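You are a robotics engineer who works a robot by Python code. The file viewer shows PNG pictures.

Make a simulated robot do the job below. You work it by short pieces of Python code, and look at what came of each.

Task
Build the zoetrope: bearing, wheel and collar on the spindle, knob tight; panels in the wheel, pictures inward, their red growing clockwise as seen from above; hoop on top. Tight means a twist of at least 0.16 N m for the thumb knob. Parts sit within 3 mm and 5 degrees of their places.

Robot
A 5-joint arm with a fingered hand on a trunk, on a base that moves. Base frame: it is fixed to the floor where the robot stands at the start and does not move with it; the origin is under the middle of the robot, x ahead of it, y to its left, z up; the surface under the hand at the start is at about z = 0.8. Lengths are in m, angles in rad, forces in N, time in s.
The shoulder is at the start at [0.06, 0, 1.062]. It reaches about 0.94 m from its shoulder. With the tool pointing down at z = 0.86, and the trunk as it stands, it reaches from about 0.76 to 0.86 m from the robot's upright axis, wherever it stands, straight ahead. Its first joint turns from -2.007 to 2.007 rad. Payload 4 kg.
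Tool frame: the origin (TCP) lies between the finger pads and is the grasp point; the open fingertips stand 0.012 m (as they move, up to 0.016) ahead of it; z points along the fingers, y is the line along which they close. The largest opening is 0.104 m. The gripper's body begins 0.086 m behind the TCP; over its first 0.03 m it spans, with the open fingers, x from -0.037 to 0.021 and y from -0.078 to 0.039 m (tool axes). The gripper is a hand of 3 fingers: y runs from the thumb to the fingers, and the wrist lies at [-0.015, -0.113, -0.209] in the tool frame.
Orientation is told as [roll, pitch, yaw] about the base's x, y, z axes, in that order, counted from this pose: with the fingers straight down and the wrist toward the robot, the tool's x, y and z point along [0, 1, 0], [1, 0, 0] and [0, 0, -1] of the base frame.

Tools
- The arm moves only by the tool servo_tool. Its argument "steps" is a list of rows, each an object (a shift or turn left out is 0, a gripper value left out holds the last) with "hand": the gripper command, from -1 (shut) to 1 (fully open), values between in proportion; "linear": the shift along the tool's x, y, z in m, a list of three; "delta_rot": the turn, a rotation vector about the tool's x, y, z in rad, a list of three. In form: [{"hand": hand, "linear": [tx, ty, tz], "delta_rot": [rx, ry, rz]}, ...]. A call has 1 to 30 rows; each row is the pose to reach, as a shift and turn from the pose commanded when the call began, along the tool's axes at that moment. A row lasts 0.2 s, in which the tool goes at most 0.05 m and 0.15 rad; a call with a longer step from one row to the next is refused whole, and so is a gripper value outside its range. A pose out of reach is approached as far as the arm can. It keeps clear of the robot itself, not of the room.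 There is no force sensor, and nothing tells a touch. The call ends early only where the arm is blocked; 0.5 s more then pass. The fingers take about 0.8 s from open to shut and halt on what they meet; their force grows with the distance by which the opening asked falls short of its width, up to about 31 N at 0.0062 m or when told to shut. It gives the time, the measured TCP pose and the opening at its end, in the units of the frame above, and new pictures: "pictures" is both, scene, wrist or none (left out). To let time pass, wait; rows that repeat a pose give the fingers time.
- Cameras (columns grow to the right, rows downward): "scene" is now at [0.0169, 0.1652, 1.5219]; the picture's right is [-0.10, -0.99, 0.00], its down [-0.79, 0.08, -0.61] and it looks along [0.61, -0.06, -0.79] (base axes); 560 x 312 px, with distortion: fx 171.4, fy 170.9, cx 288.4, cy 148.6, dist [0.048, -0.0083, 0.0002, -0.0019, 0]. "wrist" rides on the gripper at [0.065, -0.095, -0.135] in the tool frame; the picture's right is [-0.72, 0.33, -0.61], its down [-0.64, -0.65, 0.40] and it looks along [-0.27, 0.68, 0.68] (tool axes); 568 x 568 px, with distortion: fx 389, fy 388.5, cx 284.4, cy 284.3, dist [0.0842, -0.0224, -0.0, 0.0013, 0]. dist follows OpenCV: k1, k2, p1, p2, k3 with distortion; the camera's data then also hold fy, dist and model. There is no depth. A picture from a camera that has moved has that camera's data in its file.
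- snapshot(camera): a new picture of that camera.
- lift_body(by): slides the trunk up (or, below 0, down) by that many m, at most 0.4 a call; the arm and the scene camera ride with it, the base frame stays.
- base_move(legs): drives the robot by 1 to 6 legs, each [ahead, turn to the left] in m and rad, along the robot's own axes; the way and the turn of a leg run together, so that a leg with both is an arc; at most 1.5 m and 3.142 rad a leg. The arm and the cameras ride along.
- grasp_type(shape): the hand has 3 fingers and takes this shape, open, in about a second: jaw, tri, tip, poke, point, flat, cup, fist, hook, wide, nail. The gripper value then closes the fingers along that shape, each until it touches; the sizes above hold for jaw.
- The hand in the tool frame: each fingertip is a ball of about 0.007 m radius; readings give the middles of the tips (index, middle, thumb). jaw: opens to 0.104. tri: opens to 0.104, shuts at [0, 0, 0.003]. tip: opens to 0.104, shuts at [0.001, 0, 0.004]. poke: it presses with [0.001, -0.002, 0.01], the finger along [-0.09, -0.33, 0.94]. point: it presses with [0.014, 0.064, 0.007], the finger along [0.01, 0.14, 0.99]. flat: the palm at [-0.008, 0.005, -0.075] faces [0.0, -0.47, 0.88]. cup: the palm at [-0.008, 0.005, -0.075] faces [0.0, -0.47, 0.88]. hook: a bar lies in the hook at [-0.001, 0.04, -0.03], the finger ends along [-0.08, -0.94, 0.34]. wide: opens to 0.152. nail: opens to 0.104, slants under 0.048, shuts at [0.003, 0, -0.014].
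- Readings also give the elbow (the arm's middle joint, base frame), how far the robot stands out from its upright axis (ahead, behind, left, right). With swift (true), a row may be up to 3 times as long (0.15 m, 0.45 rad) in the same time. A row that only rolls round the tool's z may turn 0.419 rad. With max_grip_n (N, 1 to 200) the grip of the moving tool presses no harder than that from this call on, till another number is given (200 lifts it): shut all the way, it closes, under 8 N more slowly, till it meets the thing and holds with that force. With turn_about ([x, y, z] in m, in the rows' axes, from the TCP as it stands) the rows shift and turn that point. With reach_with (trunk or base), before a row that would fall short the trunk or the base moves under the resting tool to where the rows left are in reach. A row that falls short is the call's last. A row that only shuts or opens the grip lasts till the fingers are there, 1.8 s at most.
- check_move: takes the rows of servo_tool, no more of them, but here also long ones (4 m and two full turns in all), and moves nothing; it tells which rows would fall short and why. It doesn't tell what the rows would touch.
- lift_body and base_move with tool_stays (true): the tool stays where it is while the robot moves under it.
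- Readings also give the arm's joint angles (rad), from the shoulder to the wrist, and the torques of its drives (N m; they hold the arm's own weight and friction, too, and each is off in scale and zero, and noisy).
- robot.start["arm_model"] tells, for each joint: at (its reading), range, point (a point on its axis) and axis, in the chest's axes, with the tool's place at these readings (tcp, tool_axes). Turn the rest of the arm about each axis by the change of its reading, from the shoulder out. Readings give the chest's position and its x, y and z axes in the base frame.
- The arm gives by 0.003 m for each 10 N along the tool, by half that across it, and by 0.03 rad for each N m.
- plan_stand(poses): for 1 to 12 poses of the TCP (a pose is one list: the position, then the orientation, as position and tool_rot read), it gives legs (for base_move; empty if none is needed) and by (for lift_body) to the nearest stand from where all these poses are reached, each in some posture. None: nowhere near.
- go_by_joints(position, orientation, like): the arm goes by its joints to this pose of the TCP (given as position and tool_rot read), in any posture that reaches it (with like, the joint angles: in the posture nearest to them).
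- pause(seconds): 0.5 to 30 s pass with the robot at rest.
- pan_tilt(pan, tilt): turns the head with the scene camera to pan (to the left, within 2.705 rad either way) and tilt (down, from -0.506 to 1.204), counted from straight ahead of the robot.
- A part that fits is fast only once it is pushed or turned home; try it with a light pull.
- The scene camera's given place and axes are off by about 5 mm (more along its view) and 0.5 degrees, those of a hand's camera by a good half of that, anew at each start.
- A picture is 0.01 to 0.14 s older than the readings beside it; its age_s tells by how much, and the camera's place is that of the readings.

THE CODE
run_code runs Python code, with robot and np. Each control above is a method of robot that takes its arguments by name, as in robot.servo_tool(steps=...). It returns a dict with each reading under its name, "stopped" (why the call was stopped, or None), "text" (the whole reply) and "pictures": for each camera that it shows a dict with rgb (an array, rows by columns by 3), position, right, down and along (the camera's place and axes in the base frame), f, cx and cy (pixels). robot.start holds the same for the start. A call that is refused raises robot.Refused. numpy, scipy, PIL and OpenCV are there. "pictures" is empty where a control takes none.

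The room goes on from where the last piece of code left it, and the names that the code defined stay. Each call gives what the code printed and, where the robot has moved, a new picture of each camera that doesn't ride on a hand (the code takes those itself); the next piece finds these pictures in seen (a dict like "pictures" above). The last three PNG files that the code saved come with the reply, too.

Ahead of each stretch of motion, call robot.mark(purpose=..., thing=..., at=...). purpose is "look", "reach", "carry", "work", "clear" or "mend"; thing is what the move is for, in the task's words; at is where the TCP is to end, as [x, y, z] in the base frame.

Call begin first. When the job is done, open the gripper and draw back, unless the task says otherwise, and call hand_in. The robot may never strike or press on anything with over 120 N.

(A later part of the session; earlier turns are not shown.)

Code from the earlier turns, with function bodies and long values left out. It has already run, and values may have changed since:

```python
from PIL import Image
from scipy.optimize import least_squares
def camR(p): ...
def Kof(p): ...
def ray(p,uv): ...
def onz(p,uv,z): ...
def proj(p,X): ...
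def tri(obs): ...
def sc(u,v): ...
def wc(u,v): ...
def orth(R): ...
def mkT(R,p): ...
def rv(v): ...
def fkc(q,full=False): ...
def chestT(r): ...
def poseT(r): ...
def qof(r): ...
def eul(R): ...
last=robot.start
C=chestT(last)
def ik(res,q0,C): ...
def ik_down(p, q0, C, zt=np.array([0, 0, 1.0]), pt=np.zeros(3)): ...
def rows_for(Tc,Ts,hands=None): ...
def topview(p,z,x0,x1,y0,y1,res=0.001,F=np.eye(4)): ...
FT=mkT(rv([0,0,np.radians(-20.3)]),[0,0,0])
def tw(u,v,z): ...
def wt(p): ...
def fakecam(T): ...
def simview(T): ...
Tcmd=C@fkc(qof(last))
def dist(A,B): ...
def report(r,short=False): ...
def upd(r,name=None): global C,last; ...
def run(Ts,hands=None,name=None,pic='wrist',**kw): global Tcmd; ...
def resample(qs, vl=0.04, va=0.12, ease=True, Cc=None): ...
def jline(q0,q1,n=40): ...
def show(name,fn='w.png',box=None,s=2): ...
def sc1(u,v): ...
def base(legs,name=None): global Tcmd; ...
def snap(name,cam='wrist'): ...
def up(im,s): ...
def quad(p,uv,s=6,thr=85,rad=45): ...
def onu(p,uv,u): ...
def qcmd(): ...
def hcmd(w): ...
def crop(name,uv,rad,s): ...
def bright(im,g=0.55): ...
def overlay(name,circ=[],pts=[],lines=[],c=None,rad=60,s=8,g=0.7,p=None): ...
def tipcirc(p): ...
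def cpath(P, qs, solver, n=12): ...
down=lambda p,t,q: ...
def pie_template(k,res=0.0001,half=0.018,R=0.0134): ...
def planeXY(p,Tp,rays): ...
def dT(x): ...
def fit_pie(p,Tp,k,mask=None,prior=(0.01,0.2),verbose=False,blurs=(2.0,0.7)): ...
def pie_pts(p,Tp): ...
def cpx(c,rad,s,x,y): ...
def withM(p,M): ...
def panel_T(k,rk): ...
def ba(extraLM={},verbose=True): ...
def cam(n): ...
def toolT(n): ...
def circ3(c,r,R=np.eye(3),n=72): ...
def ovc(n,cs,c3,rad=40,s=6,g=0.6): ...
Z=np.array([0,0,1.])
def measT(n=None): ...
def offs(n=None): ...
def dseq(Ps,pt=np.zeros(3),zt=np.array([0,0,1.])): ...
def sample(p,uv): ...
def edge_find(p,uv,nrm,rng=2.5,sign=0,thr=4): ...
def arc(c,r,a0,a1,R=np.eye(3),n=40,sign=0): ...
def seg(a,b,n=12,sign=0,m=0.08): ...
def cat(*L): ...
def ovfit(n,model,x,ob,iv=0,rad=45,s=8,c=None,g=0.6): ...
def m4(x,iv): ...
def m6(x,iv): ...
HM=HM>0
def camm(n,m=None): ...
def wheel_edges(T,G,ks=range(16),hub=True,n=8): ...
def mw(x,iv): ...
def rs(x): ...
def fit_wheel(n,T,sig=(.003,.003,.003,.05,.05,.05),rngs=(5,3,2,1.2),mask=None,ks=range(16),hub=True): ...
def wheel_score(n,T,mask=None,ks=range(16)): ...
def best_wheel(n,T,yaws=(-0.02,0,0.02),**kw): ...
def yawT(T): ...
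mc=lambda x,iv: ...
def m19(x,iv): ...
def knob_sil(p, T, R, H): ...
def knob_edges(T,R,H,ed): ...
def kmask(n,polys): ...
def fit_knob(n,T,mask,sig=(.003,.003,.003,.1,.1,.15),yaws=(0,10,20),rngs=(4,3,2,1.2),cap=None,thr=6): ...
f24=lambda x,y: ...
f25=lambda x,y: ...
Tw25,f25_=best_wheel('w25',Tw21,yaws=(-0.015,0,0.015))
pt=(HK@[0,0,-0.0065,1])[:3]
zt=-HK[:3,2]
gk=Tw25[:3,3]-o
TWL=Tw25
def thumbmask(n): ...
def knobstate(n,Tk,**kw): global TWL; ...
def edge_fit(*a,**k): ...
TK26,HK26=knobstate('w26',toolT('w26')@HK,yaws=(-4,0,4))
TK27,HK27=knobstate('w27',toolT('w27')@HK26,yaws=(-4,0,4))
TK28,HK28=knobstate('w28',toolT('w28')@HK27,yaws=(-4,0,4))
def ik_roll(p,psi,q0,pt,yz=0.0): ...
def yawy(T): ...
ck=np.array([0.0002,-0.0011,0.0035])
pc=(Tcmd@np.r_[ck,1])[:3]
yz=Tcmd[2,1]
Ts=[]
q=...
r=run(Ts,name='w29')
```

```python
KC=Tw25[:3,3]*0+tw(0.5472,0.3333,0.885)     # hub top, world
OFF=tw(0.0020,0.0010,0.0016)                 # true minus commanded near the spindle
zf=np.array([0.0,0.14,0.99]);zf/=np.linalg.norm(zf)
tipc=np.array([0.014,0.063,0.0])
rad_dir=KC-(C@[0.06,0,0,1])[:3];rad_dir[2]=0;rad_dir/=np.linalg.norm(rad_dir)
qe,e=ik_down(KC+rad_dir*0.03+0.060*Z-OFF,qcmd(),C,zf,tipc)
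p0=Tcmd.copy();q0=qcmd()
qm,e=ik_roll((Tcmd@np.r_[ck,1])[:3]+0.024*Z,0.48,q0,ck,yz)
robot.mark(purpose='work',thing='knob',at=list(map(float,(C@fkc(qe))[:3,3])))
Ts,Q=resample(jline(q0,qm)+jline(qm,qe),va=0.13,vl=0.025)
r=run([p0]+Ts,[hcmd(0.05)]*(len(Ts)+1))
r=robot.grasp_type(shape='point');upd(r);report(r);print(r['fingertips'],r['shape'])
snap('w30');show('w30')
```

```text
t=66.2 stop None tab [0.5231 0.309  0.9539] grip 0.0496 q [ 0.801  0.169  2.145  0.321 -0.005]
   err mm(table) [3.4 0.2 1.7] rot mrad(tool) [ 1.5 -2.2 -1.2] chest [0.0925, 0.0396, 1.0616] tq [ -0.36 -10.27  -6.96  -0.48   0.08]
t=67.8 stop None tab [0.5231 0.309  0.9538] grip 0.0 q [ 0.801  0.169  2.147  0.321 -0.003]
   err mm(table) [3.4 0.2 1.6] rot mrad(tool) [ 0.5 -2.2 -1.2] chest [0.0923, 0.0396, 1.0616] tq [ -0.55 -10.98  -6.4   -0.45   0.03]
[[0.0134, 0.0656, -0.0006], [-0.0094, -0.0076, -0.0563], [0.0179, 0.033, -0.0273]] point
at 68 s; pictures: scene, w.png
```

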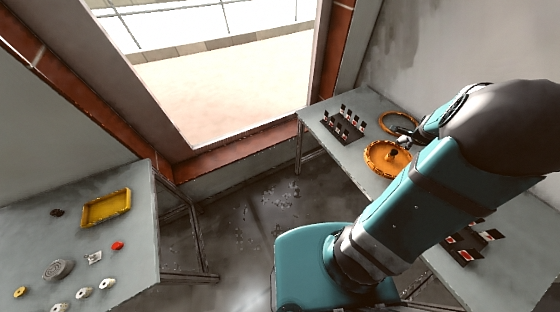

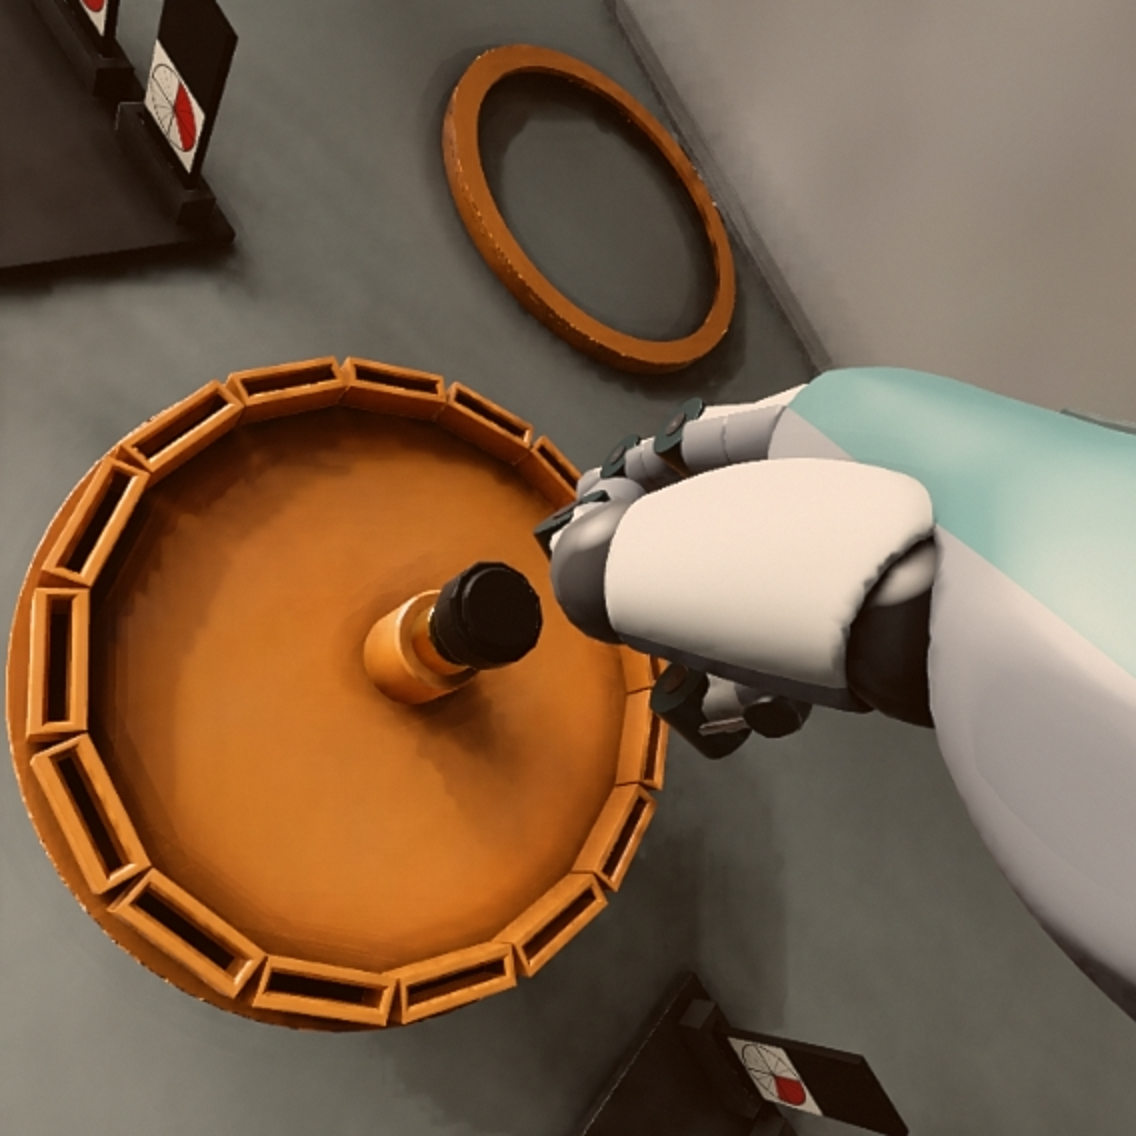

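```python
ALL=np.ones((568,568),bool)
def polymask(*polys): return kmask(None,[np.array(P) for P in polys])
HPp=polymask([(568,195),(415,178),(388,195),(336,195),(285,230),(262,262),(274,300),(300,328),(322,330),(322,362),(360,385),(410,365),(468,370),(486,452),(568,525)])
def knob_h(n,mask,h0,yaws=(0,7.5,15,22.5),wmask=None):
    global TWL
    TWL,_=best_wheel(n,TWL,yaws=(-0.03,-0.015,0,0.015,0.03),hub=False,mask=wmask if wmask is not None else mask)
    Tk=mkT(FT[:3,:3],TWL[:3,3]+h0*Z)
    Tk,f=fit_knob(n,Tk,mask,sig=(.0003,.0003,.003,.01,.01,.15),yaws=yaws,rngs=(3,2,1.2))
    D=np.linalg.inv(mkT(FT[:3,:3],TWL[:3,3]))@Tk
    pc=cam(n)['position'];d=Tk[:3,3]-pc; t=((TWL[:3,3]-pc)[:2]@d[:2])/(d[:2]@d[:2])
    print('knob rel hub',D[:3,3],'h on axis %.4f'%((pc+t*d)[2]-TWL[2,3]),'axis',D[:3,2],'yaw',round(yawT(Tk)%30,1),'wheel',wt(TWL[:3,3]),round(yawT(TWL),2))
    return ovfit(n,*f,rad=50,s=8,g=.55)
a=knob_h('w30',HPp,0.023)
tipc=np.array(last['fingertips'][0]);tipc=0.5*(tipc+[0.014,0.064,0.0])
T=toolT('w30');o=(T@np.r_[tipc,1])[:3]-(Tcmd@np.r_[tipc,1])[:3]
print(wt(TWL[:3,3]-o),wt(KC-OFF))
KCc=0.5*(TWL[:3,3]-o)+0.5*(KC-OFF)
az0=np.arctan2(rad_dir[1],rad_dir[0])
def orb(a,rho,h): return KCc+np.array([rho*np.cos(az0+np.radians(a)),rho*np.sin(az0+np.radians(a)),h])
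P=[orb(-10,0.030,0.046),orb(-30,0.029,0.033),orb(-50,0.026,0.0275),orb(-70,0.0225,0.027)]+[orb(-90-20*i,0.0203,0.027-0.0008*i/18) for i in range(19)]
r=run(dseq(P,tipc,zf),name='w31');print(r['fingertips'])
show('w31');Image.fromarray(a).save('a.png')
```

```text
[(np.float64(65.5), 81), (np.float64(69.7), 82), (np.float64(66.5), 80), (np.float64(67.3), 81)]
knob rel hub [-0.     -0.0004  0.0237] h on axis 0.0237 axis [-0.0488 -0.0057  0.9988] yaw 19.0 wheel [0.5474 0.3324 0.8848] 39.56
[0.5454 0.3331 0.883 ] [0.5452 0.3323 0.8834]
t=72.9 stop None tab [0.4995 0.2808 0.9194] grip 0.0959 q [ 0.845  0.164  2.281  0.19  -0.002]
   err mm(table) [1.8 0.6 1.2] rot mrad(tool) [-1.5 -0.8  1.6] chest [0.0924, 0.0395, 1.0616] tq [ -0.61 -10.02  -6.13  -0.4    0.06]
[[0.0133, 0.0614, 0.0006], [-0.0105, -0.0071, -0.0565], [0.0169, 0.0314, -0.0275]]
at 73 s; pictures: scene, w.png, a.png
```

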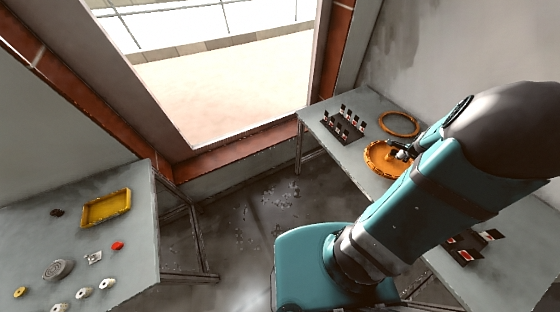

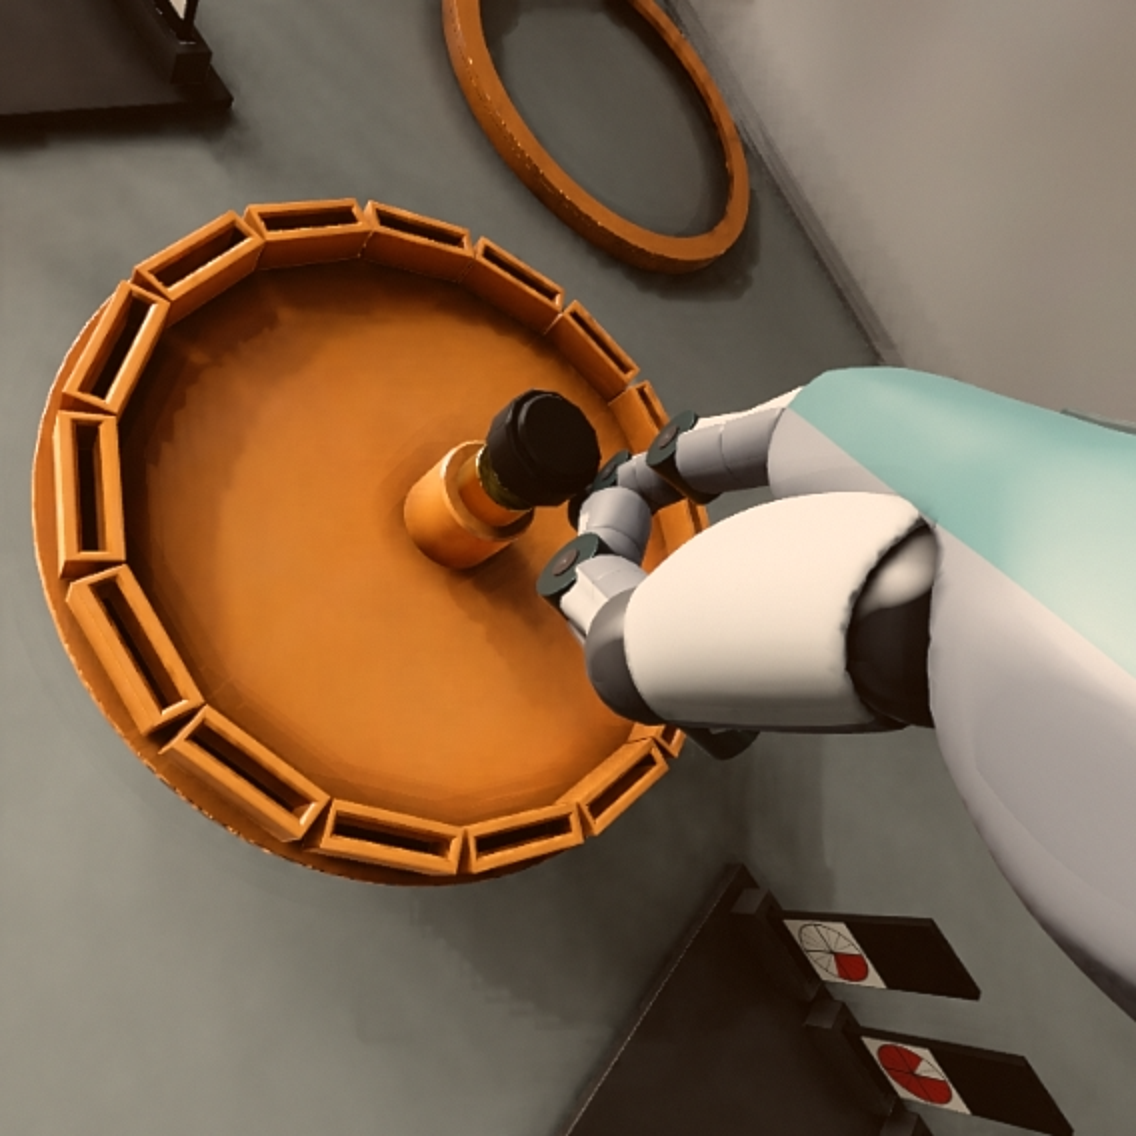

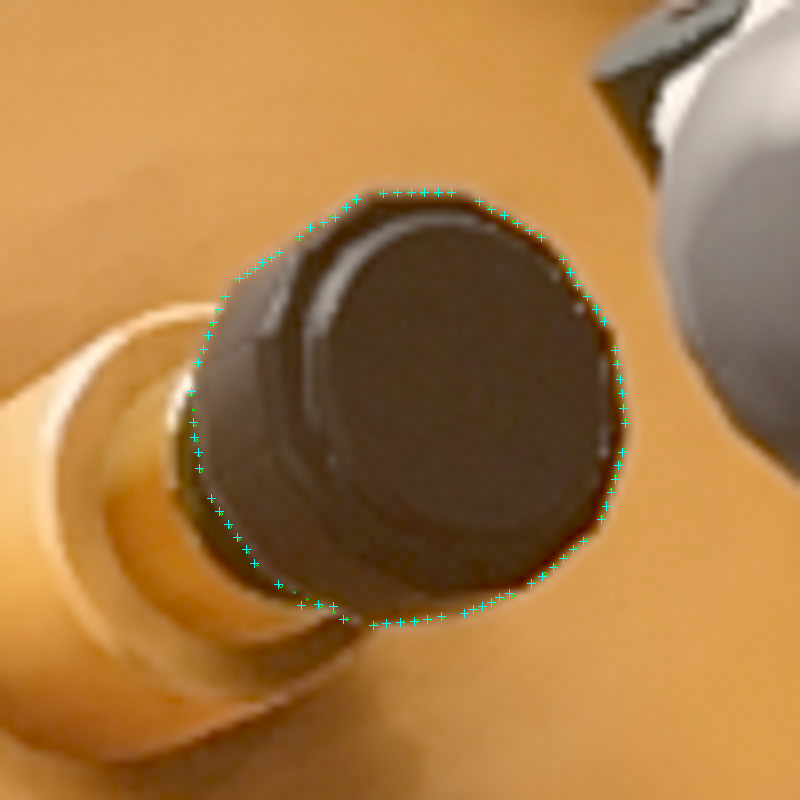

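```python
HPp=polymask([(568,195),(415,178),(388,195),(336,200),(300,225),(285,245),(280,265),(265,295),(292,325),(300,352),(330,368),(360,385),(410,370),(468,370),(486,452),(568,525)])
a=knob_h('w31',HPp,0.023)
T=toolT('w31');print('tip rel hub',FT[:3,:3].T@((T@np.r_[last['fingertips'][0],1])[:3]-TWL[:3,3]))
Image.fromarray(np.hstack([a,overlay('w31',tipcirc(cam('w31')|{'T':T}),c=(285,240),rad=50,s=8,g=.55)])).save('a.png')
```

```text
[(np.float64(31.4), 63), (np.float64(50.0), 63), (np.float64(49.8), 63), (np.float64(50.0), 63)]
knob rel hub [ 0.0003 -0.0003  0.0236] h on axis 0.0239 axis [-0.0081  0.0001  1.    ] yaw 18.2 wheel [0.5477 0.334  0.8849] 39.67
tip rel hub [ 0.0053 -0.0207  0.0259]
at 73 s; pictures: a.png
```

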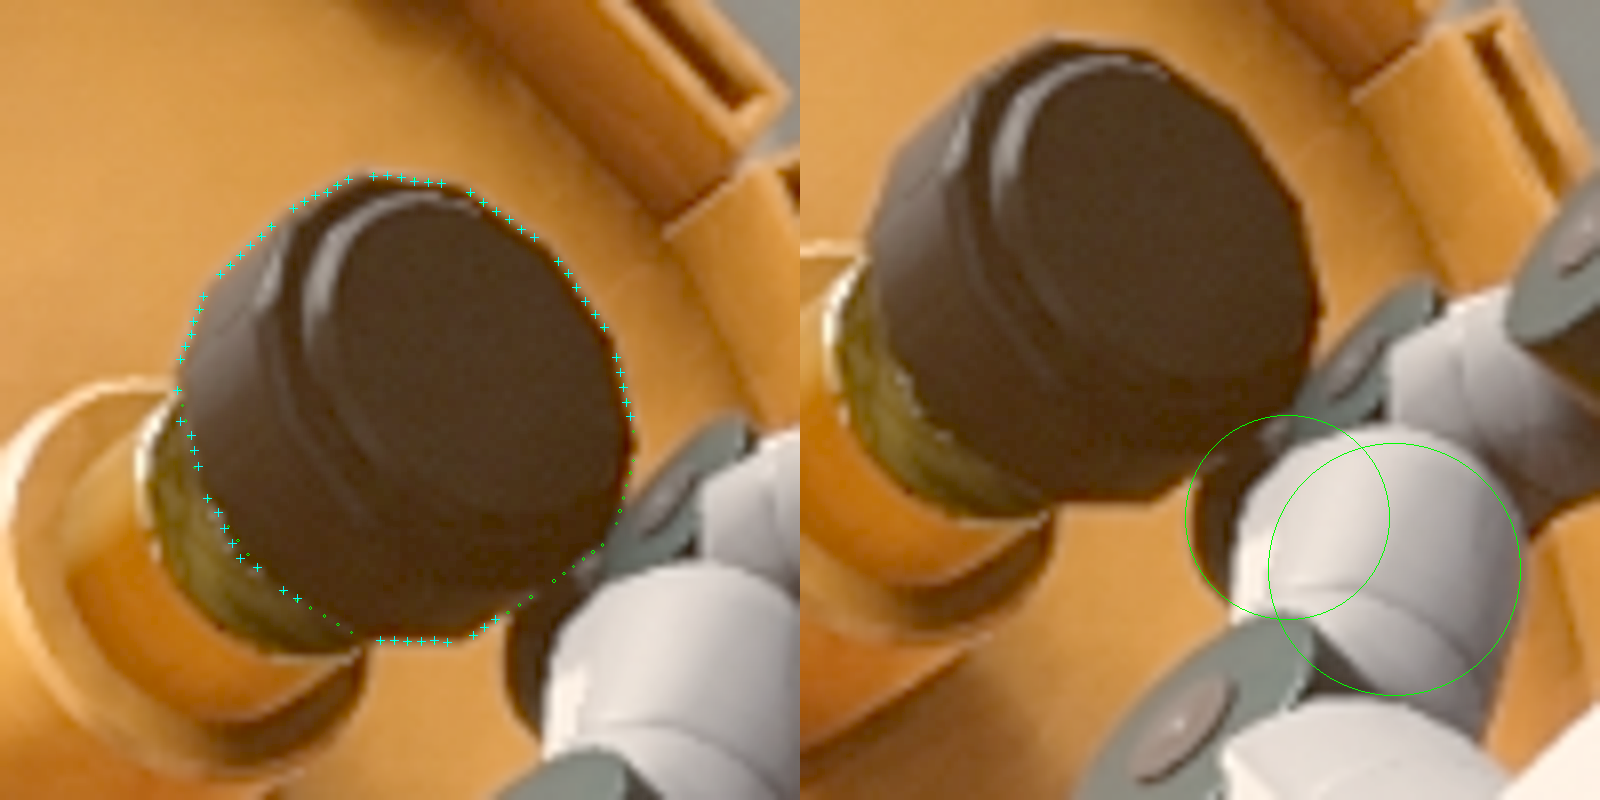

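```python
tipc=np.array([0.0133,0.0614,0.0005])
o=(T@np.r_[tipc,1])[:3]-(Tcmd@np.r_[tipc,1])[:3];print(wt(TWL[:3,3]-o),wt(KCc))
KCc=0.5*(KCc+TWL[:3,3]-o)
cur=(Tcmd@np.r_[tipc,1])[:3]-KCc;a0=np.degrees(np.arctan2(cur[1],cur[0])-az0);print(a0,np.hypot(*cur[:2]),cur[2])
r=run(dseq([orb(a0-1,0.0185,0.0285),orb(a0-10,0.0183,0.0285)],tipc,zf),name='w32');print(r['fingertips'])
a=knob_h('w32',HPp,0.023)
T=toolT('w32');print('tip rel hub',FT[:3,:3].T@((T@np.r_[last['fingertips'][0],1])[:3]-TWL[:3,3]))
Image.fromarray(a).save('a.png')
```

```text
[0.5453 0.3335 0.8831] [0.5453 0.3327 0.8832]
-100.09227415535591 0.02100353144971376 0.025924657990191613
t=73.8 stop None tab [0.496  0.2818 0.9224] grip 0.0959 q [0.841 0.154 2.286 0.197 0.003]
   err mm(table) [ 2.  -0.2  1.6] rot mrad(tool) [0.5 2.2 8.4] chest [0.0923, 0.0393, 1.0617] tq [ -1.91 -10.62  -6.42  -0.84   0.06]
[[0.013, 0.062, -0.0005], [-0.0105, -0.0071, -0.0565], [0.0169, 0.0314, -0.0275]]
[(np.float64(35.4), 64), (np.float64(48.2), 62), (np.float64(48.7), 62), (np.float64(48.3), 63)]
knob rel hub [ 0.0001 -0.0004  0.0238] h on axis 0.0239 axis [-0.0097 -0.0063  0.9999] yaw 18.4 wheel [0.5468 0.3322 0.8839] 39.68
tip rel hub [ 0.0029 -0.0205  0.0288]
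at 74 s; pictures: scene, a.png
```

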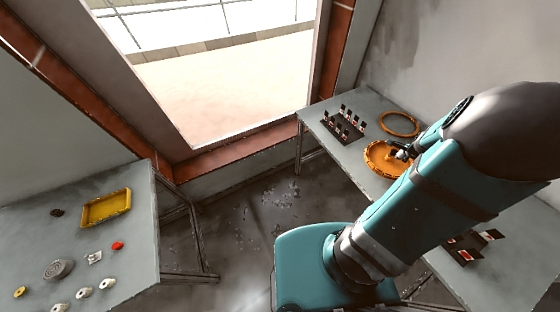

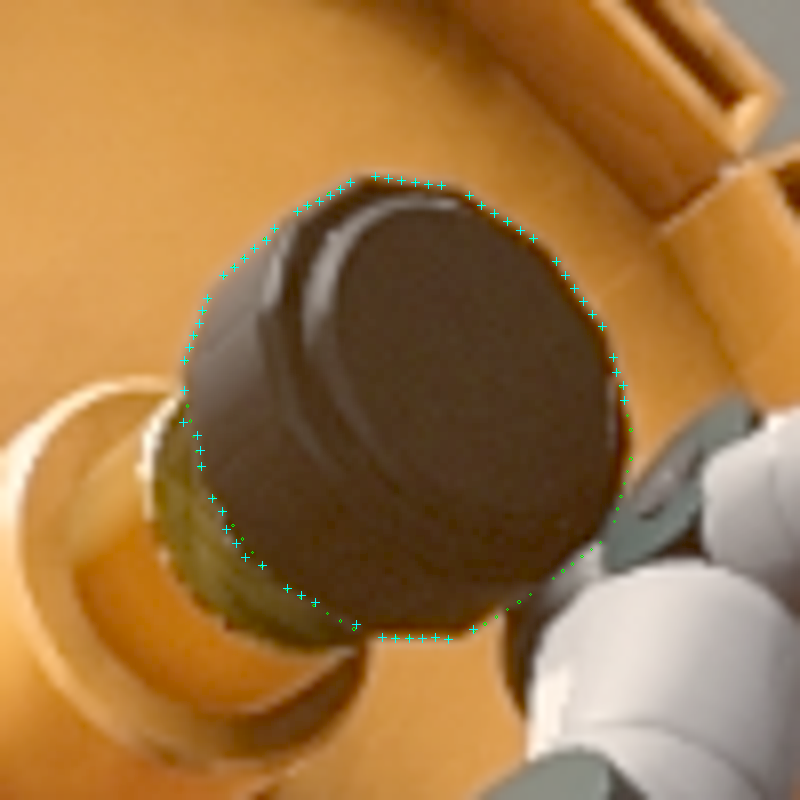

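```python
r=run(dseq([orb(a0-12,0.0168,0.028),orb(a0-22,0.0166,0.028)],tipc,zf),name='w33');print(r['fingertips'])
a=knob_h('w33',HPp,0.023)
T=toolT('w33');print('tip rel hub',FT[:3,:3].T@((T@np.r_[last['fingertips'][0],1])[:3]-TWL[:3,3]))
Image.fromarray(a).save('a.png')
```

```text
t=74.7 stop None tab [0.4948 0.2802 0.9207] grip 0.0959 q [0.838 0.148 2.295 0.195 0.002]
   err mm(table) [ 4.1 -3.2  0.4] rot mrad(tool) [ 2.5  3.4 10.1] chest [0.0924, 0.039, 1.0616] tq [ -3.16 -10.26  -6.85  -0.65  -0.01]
[[0.013, 0.0642, -0.0015], [-0.0105, -0.0071, -0.0565], [0.0169, 0.0314, -0.0275]]
[(np.float64(46.2), 60), (np.float64(43.0), 59), (np.float64(42.6), 59), (np.float64(43.2), 58)]
knob rel hub [ 0.0002 -0.0003  0.0238] h on axis 0.0239 axis [-0.0082 -0.0107  0.9999] yaw 19.6 wheel [0.548  0.3343 0.8844] 39.63
tip rel hub [ 0.0022 -0.0197  0.0291]
at 75 s; pictures: scene, a.png
```

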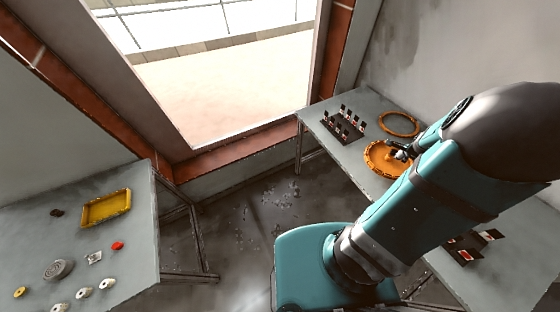

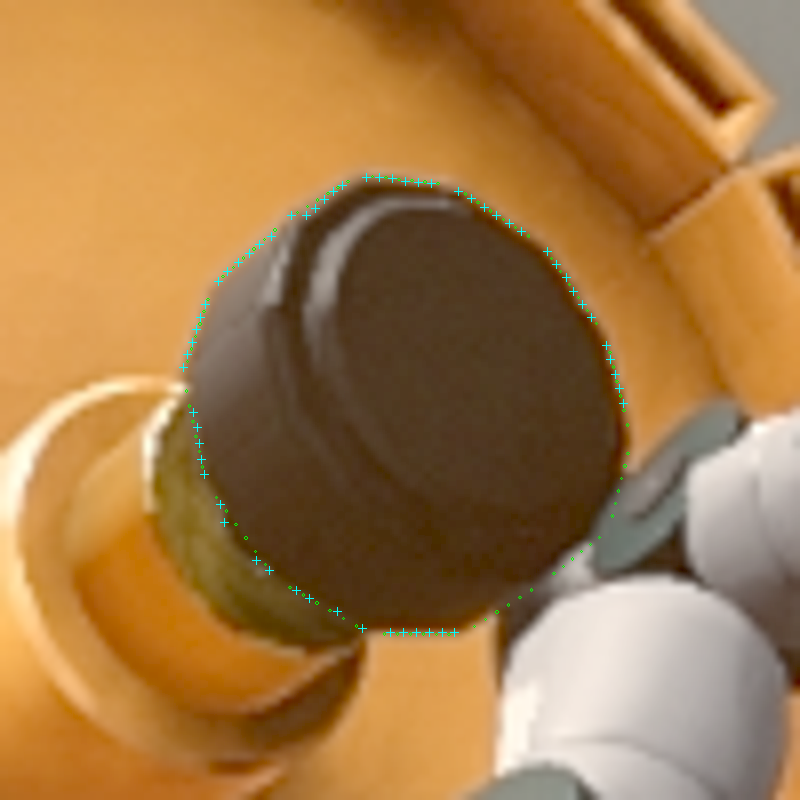

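```python
r=run(dseq([orb(a0-33,0.0166,0.028),orb(a0-44,0.0166,0.028)],tipc,zf),name='w34');print(r['fingertips'])
a=knob_h('w34',HPp,0.023)
T=toolT('w34');print('tip rel hub',FT[:3,:3].T@((T@np.r_[last['fingertips'][0],1])[:3]-TWL[:3,3]))
Image.fromarray(a).save('a.png')
```

```text
t=75.6 stop None tab [0.4897 0.2793 0.9216] grip 0.0959 q [0.836 0.134 2.313 0.185 0.003]
   err mm(table) [ 4.7 -5.5  1.3] rot mrad(tool) [-4.5  4.7 19.2] chest [0.0926, 0.0396, 1.0619] tq [ -4.54 -10.    -5.39  -0.47  -0.16]
[[0.0127, 0.0627, 0.0], [-0.0105, -0.0071, -0.0565], [0.0169, 0.0314, -0.0275]]
[(np.float64(45.4), 55), (np.float64(44.5), 56), (np.float64(42.6), 54), (np.float64(44.4), 56)]
knob rel hub [-0.     -0.0004  0.0239] h on axis 0.0238 axis [-0.0097 -0.002   1.    ] yaw 29.5 wheel [0.5467 0.3336 0.884 ] 39.62
tip rel hub [-0.0036 -0.0211  0.0287]
at 76 s; pictures: scene, a.png
```

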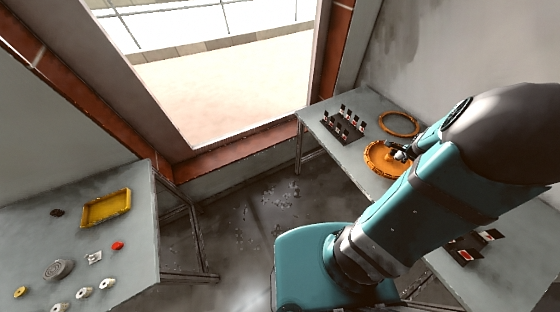

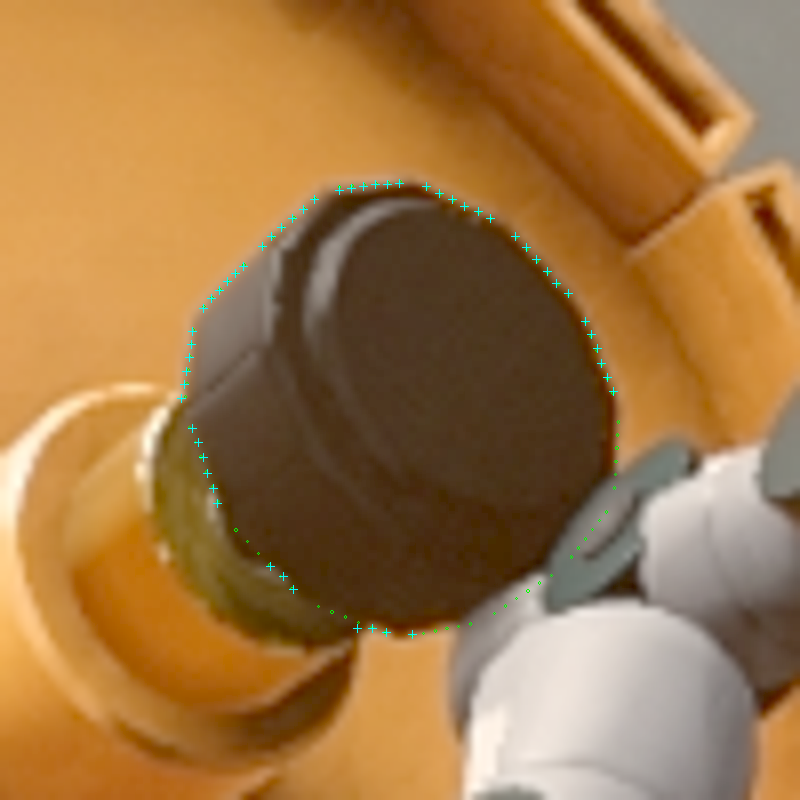

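```python
aa=a0-44
P=[orb(aa-18*(i+1),0.0171,0.028-0.001*(i+1)/20) for i in range(20)];aa-=360
r=run(dseq(P,tipc,zf),name='w35');print(r['fingertips'])
a=knob_h('w35',HPp,0.022)
T=toolT('w35');print('tip rel hub',FT[:3,:3].T@((T@np.r_[last['fingertips'][0],1])[:3]-TWL[:3,3]))
Image.fromarray(a).save('a.png')
```

```text
t=80.3 stop None tab [0.4869 0.2818 0.9216] grip 0.0959 q [0.831 0.134 2.316 0.178 0.002]
   err mm(table) [ 2.2 -2.7  2.3] rot mrad(tool) [-5.5  4.8 12.8] chest [0.0923, 0.0399, 1.0619] tq [-3.46 -9.33 -5.35 -0.5   0.03]
[[0.012, 0.0581, 0.0003], [-0.0105, -0.0071, -0.0565], [0.0169, 0.0314, -0.0275]]
[(np.float64(40.7), 52), (np.float64(41.0), 52), (np.float64(40.5), 53), (np.float64(39.8), 52)]
knob rel hub [ 0.0001 -0.0004  0.0232] h on axis 0.0233 axis [-0.0076 -0.006   1.    ] yaw 13.8 wheel [0.5467 0.3327 0.8853] 39.62
tip rel hub [-0.0094 -0.021   0.0285]
at 80 s; pictures: scene, a.png
```

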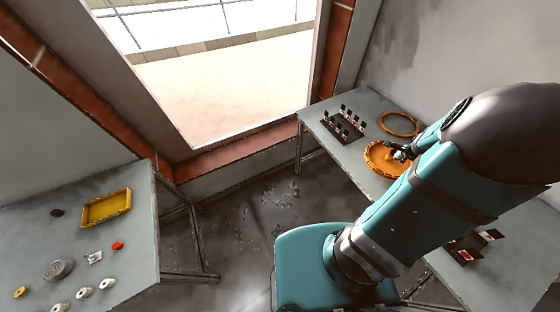

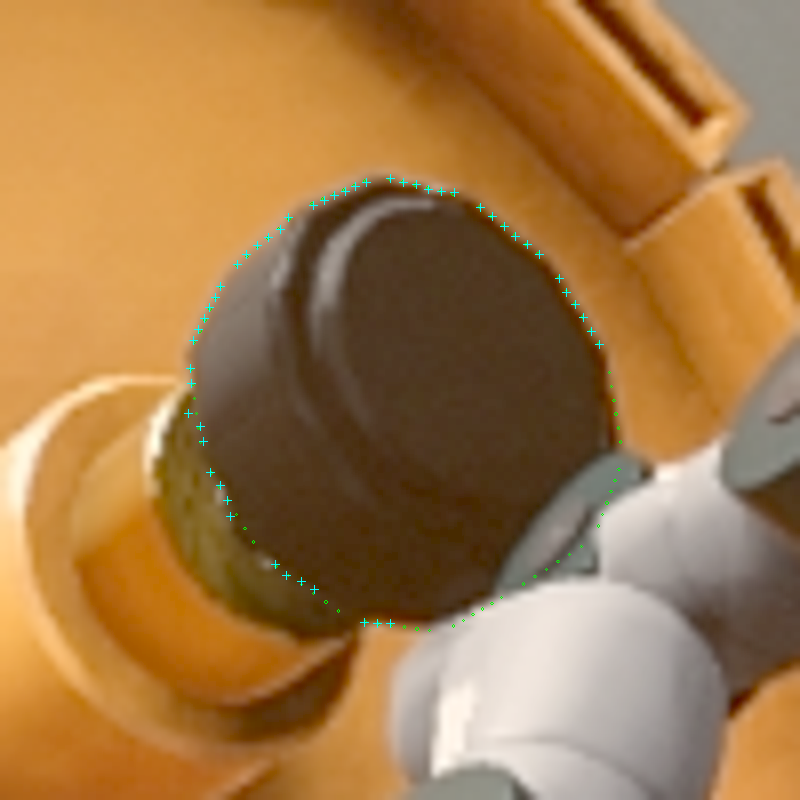

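```python
def orbit(n,rho,h0,h1,name,rows=18,**kw):
    global aa
    N=int(round(n*rows));P=[orb(aa-360/rows*(i+1),rho,h0+(h1-h0)*(i+1)/N) for i in range(N)];aa-=360*n
    r=run(dseq(P,tipc,zf),name=name,**kw);print(r['fingertips'])
    a=knob_h(name,HPq,h1-0.0045)
    T=toolT(name);d=FT[:3,:3].T@((T@np.r_[last['fingertips'][0],1])[:3]-TWL[:3,3]);print('tip rel hub',d,np.hypot(*d[:2]),np.degrees(np.arctan2(d[1],d[0])))
    Image.fromarray(a).save('a.png')
HPq=polymask([(568,195),(415,178),(388,195),(336,200),(300,218),(280,240),(278,265),(265,295),(292,325),(300,352),(330,368),(360,385),(410,370),(468,370),(486,452),(568,525)])
orbit(1,0.0167,0.027,0.0262,'w36',max_grip_n=30)
```

```text
t=85.0 stop None tab [0.4876 0.2829 0.9201] grip 0.0959 q [0.829 0.138 2.314 0.178 0.003]
   err mm(table) [ 2.8 -2.   1.6] rot mrad(tool) [-3.5  4.4 10.2] chest [0.0921, 0.0398, 1.0619] tq [-3.6  -9.17 -5.5  -0.56 -0.05]
[[0.011, 0.0584, 0.0017], [-0.0105, -0.0071, -0.0565], [0.0169, 0.0314, -0.0275]]
[(np.float64(29.0), 49), (np.float64(36.8), 48), (np.float64(38.1), 49), (np.float64(38.0), 49)]
knob rel hub [ 0.     -0.0004  0.0226] h on axis 0.0226 axis [-0.0126  0.0025  0.9999] yaw 18.5 wheel [0.5459 0.3341 0.8848] 39.64
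tip rel hub [-0.0089 -0.0213  0.0264] 0.02309989454016057 -112.63378909956207
at 85 s; pictures: scene, a.png
```

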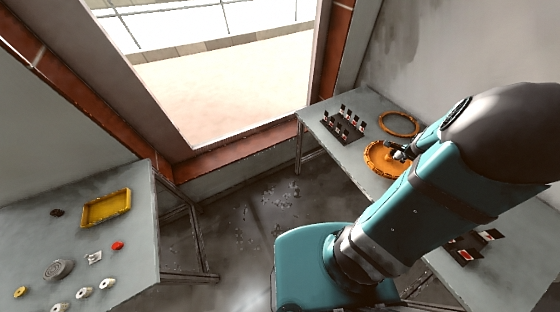

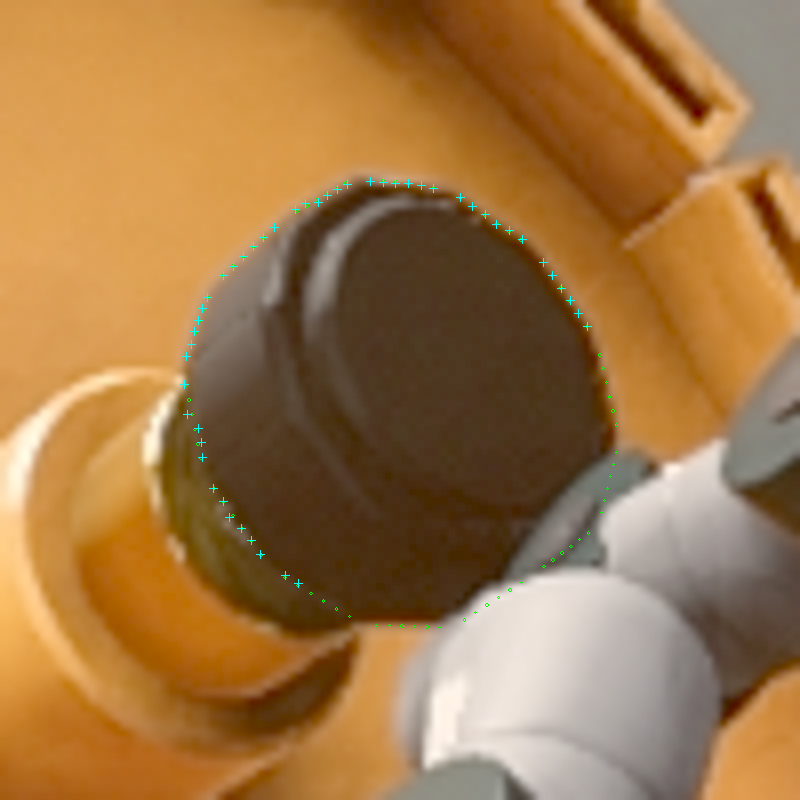

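```python
RR=0.0130
def orb(a,rho,h):
    a=np.radians(a); v=rv([0,0,az0])@np.array([RR*np.cos(a),rho*np.sin(a),h]); return KCc+v
orbit(2,0.0167,0.0262,0.0245,'w37',rows=15)
```

```text
t=92.1 stop None tab [0.4918 0.2829 0.9192] grip 0.0959 q [0.831 0.152 2.306 0.173 0.005]
   err mm(table) [ 4.2 -3.2  2.4] rot mrad(tool) [-5.5  6.  14.1] chest [0.0925, 0.0399, 1.0618] tq [-2.75 -9.83 -5.31 -0.2  -0.05]
[[0.0084, 0.0588, 0.0006], [-0.0105, -0.0071, -0.0565], [0.0169, 0.0314, -0.0275]]
[(np.float64(33.2), 43), (np.float64(33.7), 43), (np.float64(33.9), 43), (np.float64(22.0), 41)]
knob rel hub [ 0.     -0.0004  0.0209] h on axis 0.0209 axis [-0.0323 -0.0091  0.9994] yaw 9.7 wheel [0.5468 0.3342 0.8841] 39.63
tip rel hub [-0.0034 -0.0224  0.0254] 0.022621641476274486 -98.54702492212773
at 92 s; pictures: scene, a.png
```

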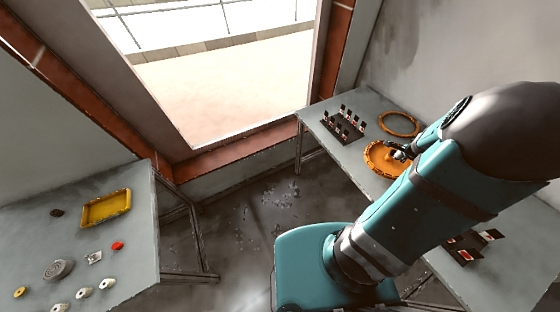

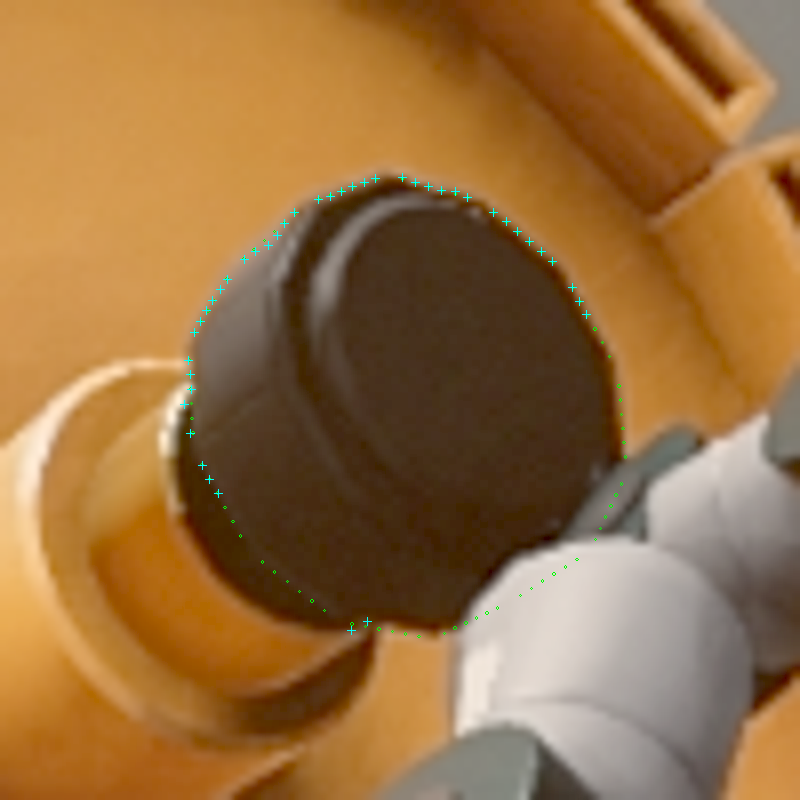

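```python
orbit(2,0.0165,0.0245,0.023,'w38',rows=15)
```

```text
t=98.6 stop None tab [0.491  0.2834 0.9175] grip 0.0959 q [0.829 0.155 2.306 0.171 0.003]
   err mm(table) [ 3.4 -2.8  2.2] rot mrad(tool) [-3.5  4.8 13. ] chest [0.0924, 0.0399, 1.0618] tq [-3.37 -9.8  -5.63 -0.17 -0.14]
[[0.0088, 0.0598, 0.0012], [-0.0105, -0.0071, -0.0565], [0.0169, 0.0314, -0.0275]]
[(np.float64(19.5), 52), (np.float64(36.0), 44), (np.float64(17.7), 42), (np.float64(23.9), 42)]
knob rel hub [-0.0001 -0.0004  0.0201] h on axis 0.0200 axis [-0.0371 -0.0091  0.9993] yaw 2.3 wheel [0.5467 0.3329 0.8844] 39.68
tip rel hub [-0.003  -0.0216  0.0233] 0.02178598915109402 -97.95592347745534
at 99 s; pictures: scene, a.png
```

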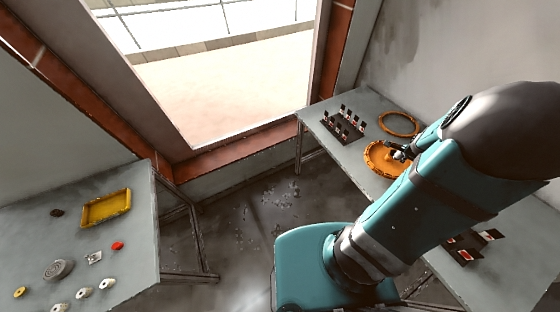

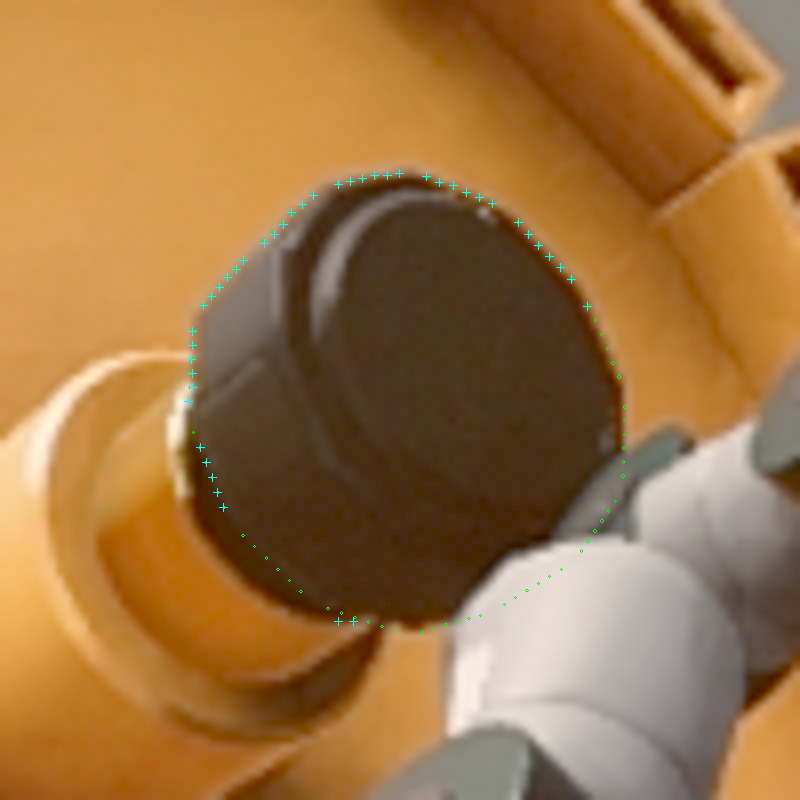

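```python
orbit(1,0.0165,0.0235,0.0235,'w39',rows=15)
```

```text
t=102.1 stop None tab [0.4909 0.2843 0.9181] grip 0.0959 q [0.827 0.154 2.306 0.173 0.005]
   err mm(table) [ 3.3 -2.   2.3] rot mrad(tool) [-3.5  5.5 11. ] chest [0.0926, 0.0398, 1.0618] tq [-4.05 -9.95 -4.86 -0.03 -0.04]
[[0.0082, 0.0589, 0.0023], [-0.0105, -0.0071, -0.0565], [0.0169, 0.0314, -0.0275]]
[(np.float64(33.8), 40), (np.float64(33.7), 40), (np.float64(19.9), 44), (np.float64(20.8), 49)]
knob rel hub [-0.0001 -0.0005  0.02  ] h on axis 0.0199 axis [-0.0348 -0.01    0.9993] yaw 2.2 wheel [0.5467 0.3334 0.8845] 39.67
tip rel hub [-0.0046 -0.0218  0.0223] 0.022268469447085045 -101.85542905741092
at 102 s; pictures: scene, a.png
```

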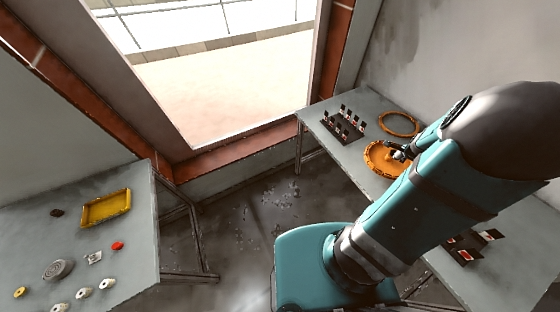

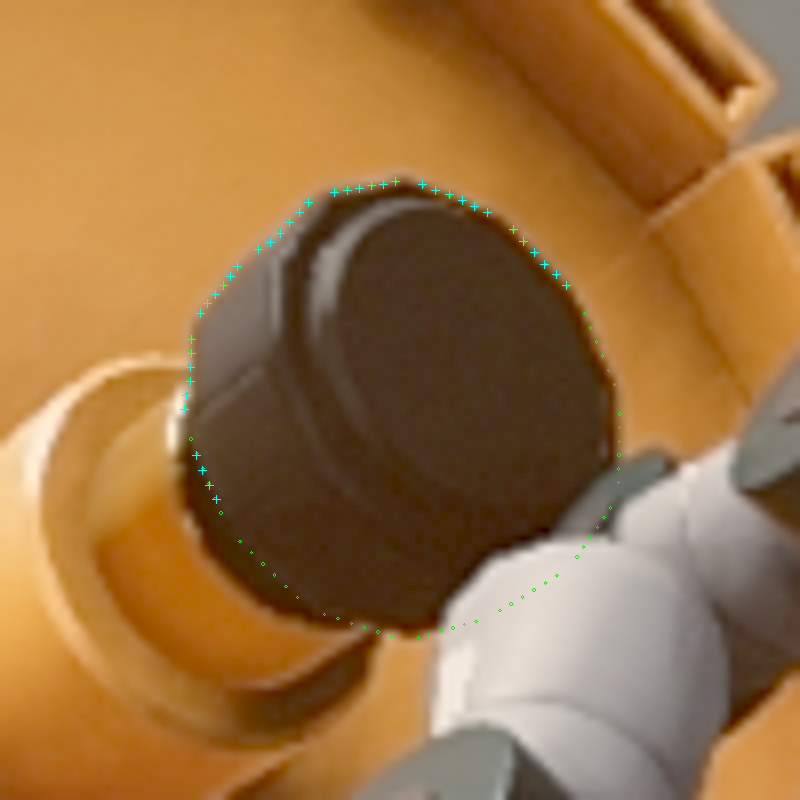

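```python
ck=np.array([-0.002,-0.001,0.0035])
Ts=dseq([orb(aa-8,0.022,0.025)+0*Z,KCc+rv([0,0,az0])@np.array([-0.008,-0.028,0.038]),KCc+rv([0,0,az0])@np.array([0.012,-0.018,0.056])],tipc,zf)
q=ik_down(KCc+rv([0,0,az0])@np.array([0.012,-0.018,0.056]),qcmd(),C,zf,tipc)[0]
qe,e=ik_roll(KCc+0.055*Z,-0.30,q,ck)
T2,Q=resample(jline(q,qe),vl=0.03,va=0.12,ease=False)
robot.mark(purpose='work',thing='knob',at=list(map(float,KC+0.028*Z)))
r=run(Ts+T2)
r=robot.grasp_type(shape='jaw');upd(r);print(r['fingertips'],r['shape'],r['grip_width'])
Ts=[];q=qcmd()
for h in (0.047,0.036,0.028,0.0255):
    q,e=ik_roll(KCc+h*Z,-0.30,q,ck);Ts.append(C@fkc(q))
r=run(Ts,[hcmd(0.046)]*4,name='w40');print(r['fingertips'])
a=knob_h('w40',thumbmask('w40')&polymask([(568,195),(415,178),(388,200),(336,218),(312,235),(280,265),(262,295),(265,318),(310,345),(312,380),(280,395),(232,385),(216,420),(220,442),(285,472),(330,468),(372,452),(468,392),(486,452),(568,525)]),0.02,wmask=HM)
T=toolT('w40');print([FT[:3,:3].T@((T@np.r_[t,1])[:3]-TWL[:3,3]) for t in last['fingertips']],'knob axis in tool',(np.linalg.inv(T)@np.r_[TWL[:3,3]+0.025*Z,1])[:3])
Image.fromarray(a).save('a.png')
```

```text
t=104.1 stop None tab [0.545  0.3367 0.943 ] grip 0.0959 q [ 0.745  0.223  2.169  0.077 -0.302]
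   err mm(table) [0.6 1.  1.8] rot mrad(tool) [-4.  -2.7  0.3] chest [0.0933, 0.0399, 1.0618] tq [ -0.77 -11.28  -5.99  -0.7    0.16]
[[0.0069, 0.0591, 0.0025], [-0.0109, 0.0501, 0.0038], [0.0012, -0.055, 0.0032]] jaw 0.0948
t=106.4 stop None tab [0.5465 0.337  0.912 ] grip 0.0412 q [ 0.745  0.288  2.189 -0.007 -0.3  ]
   err mm(table) [2.  1.3 0.3] rot mrad(tool) [-6.  -2.   0.7] chest [0.0933, 0.0399, 1.0618] tq [ -0.37 -12.68  -5.98  -0.58   0.07]
[[0.0057, 0.0255, 0.0029], [-0.0103, 0.0279, 0.003], [0.0011, -0.0248, 0.0025]]
[(np.float64(42.3), 51), (np.float64(43.1), 51), (np.float64(42.2), 50), (np.float64(42.7), 51)]
knob rel hub [-0.0001 -0.0003  0.02  ] h on axis 0.0199 axis [-0.0285  0.0002  0.9996] yaw 2.4 wheel [0.5475 0.3335 0.8855] 39.7
[array([0.0157, 0.0232, 0.0238]), array([0.0274, 0.0123, 0.0266]), array([-0.0209, -0.0116,  0.0247])] knob axis in tool [-0.0028 -0.0012  0.0031]
at 106 s; pictures: scene, a.png
```

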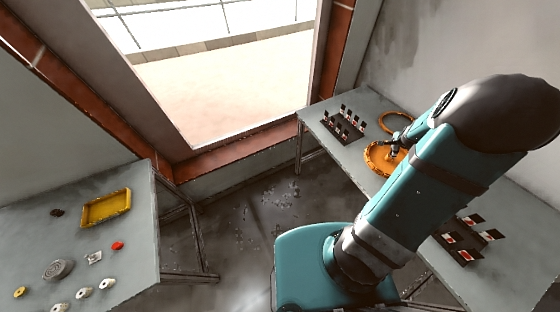

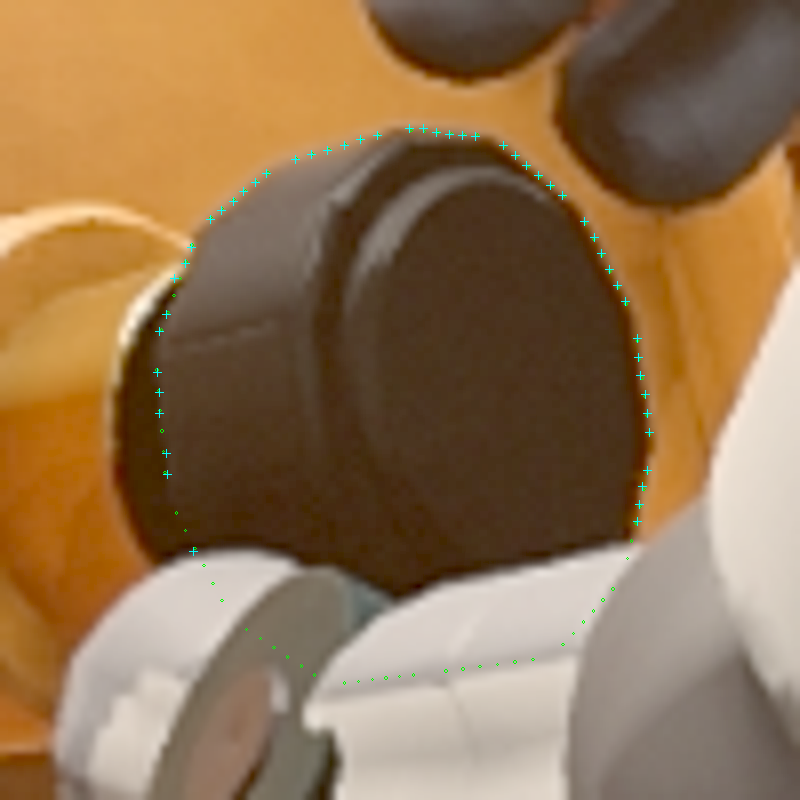

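```python
KM=polymask([(568,195),(415,178),(388,200),(336,218),(312,235),(280,265),(262,295),(258,318),(280,320),(310,345),(312,375),(280,378),(232,372),(216,420),(220,442),(285,472),(330,468),(372,452),(468,392),(486,452),(568,525)])
def twist(psis,name,h=0.0255,pre=[],preh=[],**kw):
    Ts=[];q=qcmd()
    for ps in psis:
        q,e=ik_roll(KCc+h*Z,ps,q,ck);Ts.append(C@fkc(q))
    r=run(pre+Ts,preh+[None]*len(Ts),name=name,**kw);print(r['fingertips'])
    a=knob_h(name,KM,0.02,wmask=HM)
    T=toolT(name); Tt=mkT(rv([0,0,np.radians(39.66-yawT(TWL))])@T[:3,:3],T[:3,3])
    print('hand yaw cmd %.2f, by wheel %.2f, reading %.2f'%(yawy(Tcmd),yawy(Tt),yawy(poseT(r))))
    Image.fromarray(a).save('a.png')
T=toolT('w40');print('before: hand yaw cmd %.2f, by wheel %.2f, reading %.2f'%(yawy(Tcmd),yawy(T)+39.66-yawT(TWL),yawy(poseT(last))))
twist([-0.24,-0.14,-0.04,0.04],'w41',pre=[Tcmd.copy(),Tcmd.copy()],preh=[-1,-1],max_grip_n=26)
```

```text
before: hand yaw cmd 38.38, by wheel 38.37, reading 38.41
t=108.9 stop None tab [0.5467 0.3387 0.9136] grip 0.0178 q [0.77  0.291 2.178 0.019 0.042]
   err mm(table) [1.2 3.5 1.4] rot mrad(tool) [-5.  -0.2 -1.8] chest [0.092, 0.0399, 1.0611] tq [  2.58 -12.94  -5.98  -0.66   0.05]
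[[0.0076, 0.0114, 0.0033], [-0.012, 0.0147, 0.0038], [-0.0016, -0.0219, 0.0032]]
[(np.float64(28.7), 39), (np.float64(26.0), 39), (np.float64(26.4), 37), (np.float64(27.8), 37)]
knob rel hub [-0.0001 -0.0003  0.0199] h on axis 0.0199 axis [-0.0631 -0.0352  0.9974] yaw 25.3 wheel [0.5471 0.334  0.885 ] 39.63
hand yaw cmd 21.35, by wheel 21.45, reading 21.45
at 109 s; pictures: scene, a.png
```

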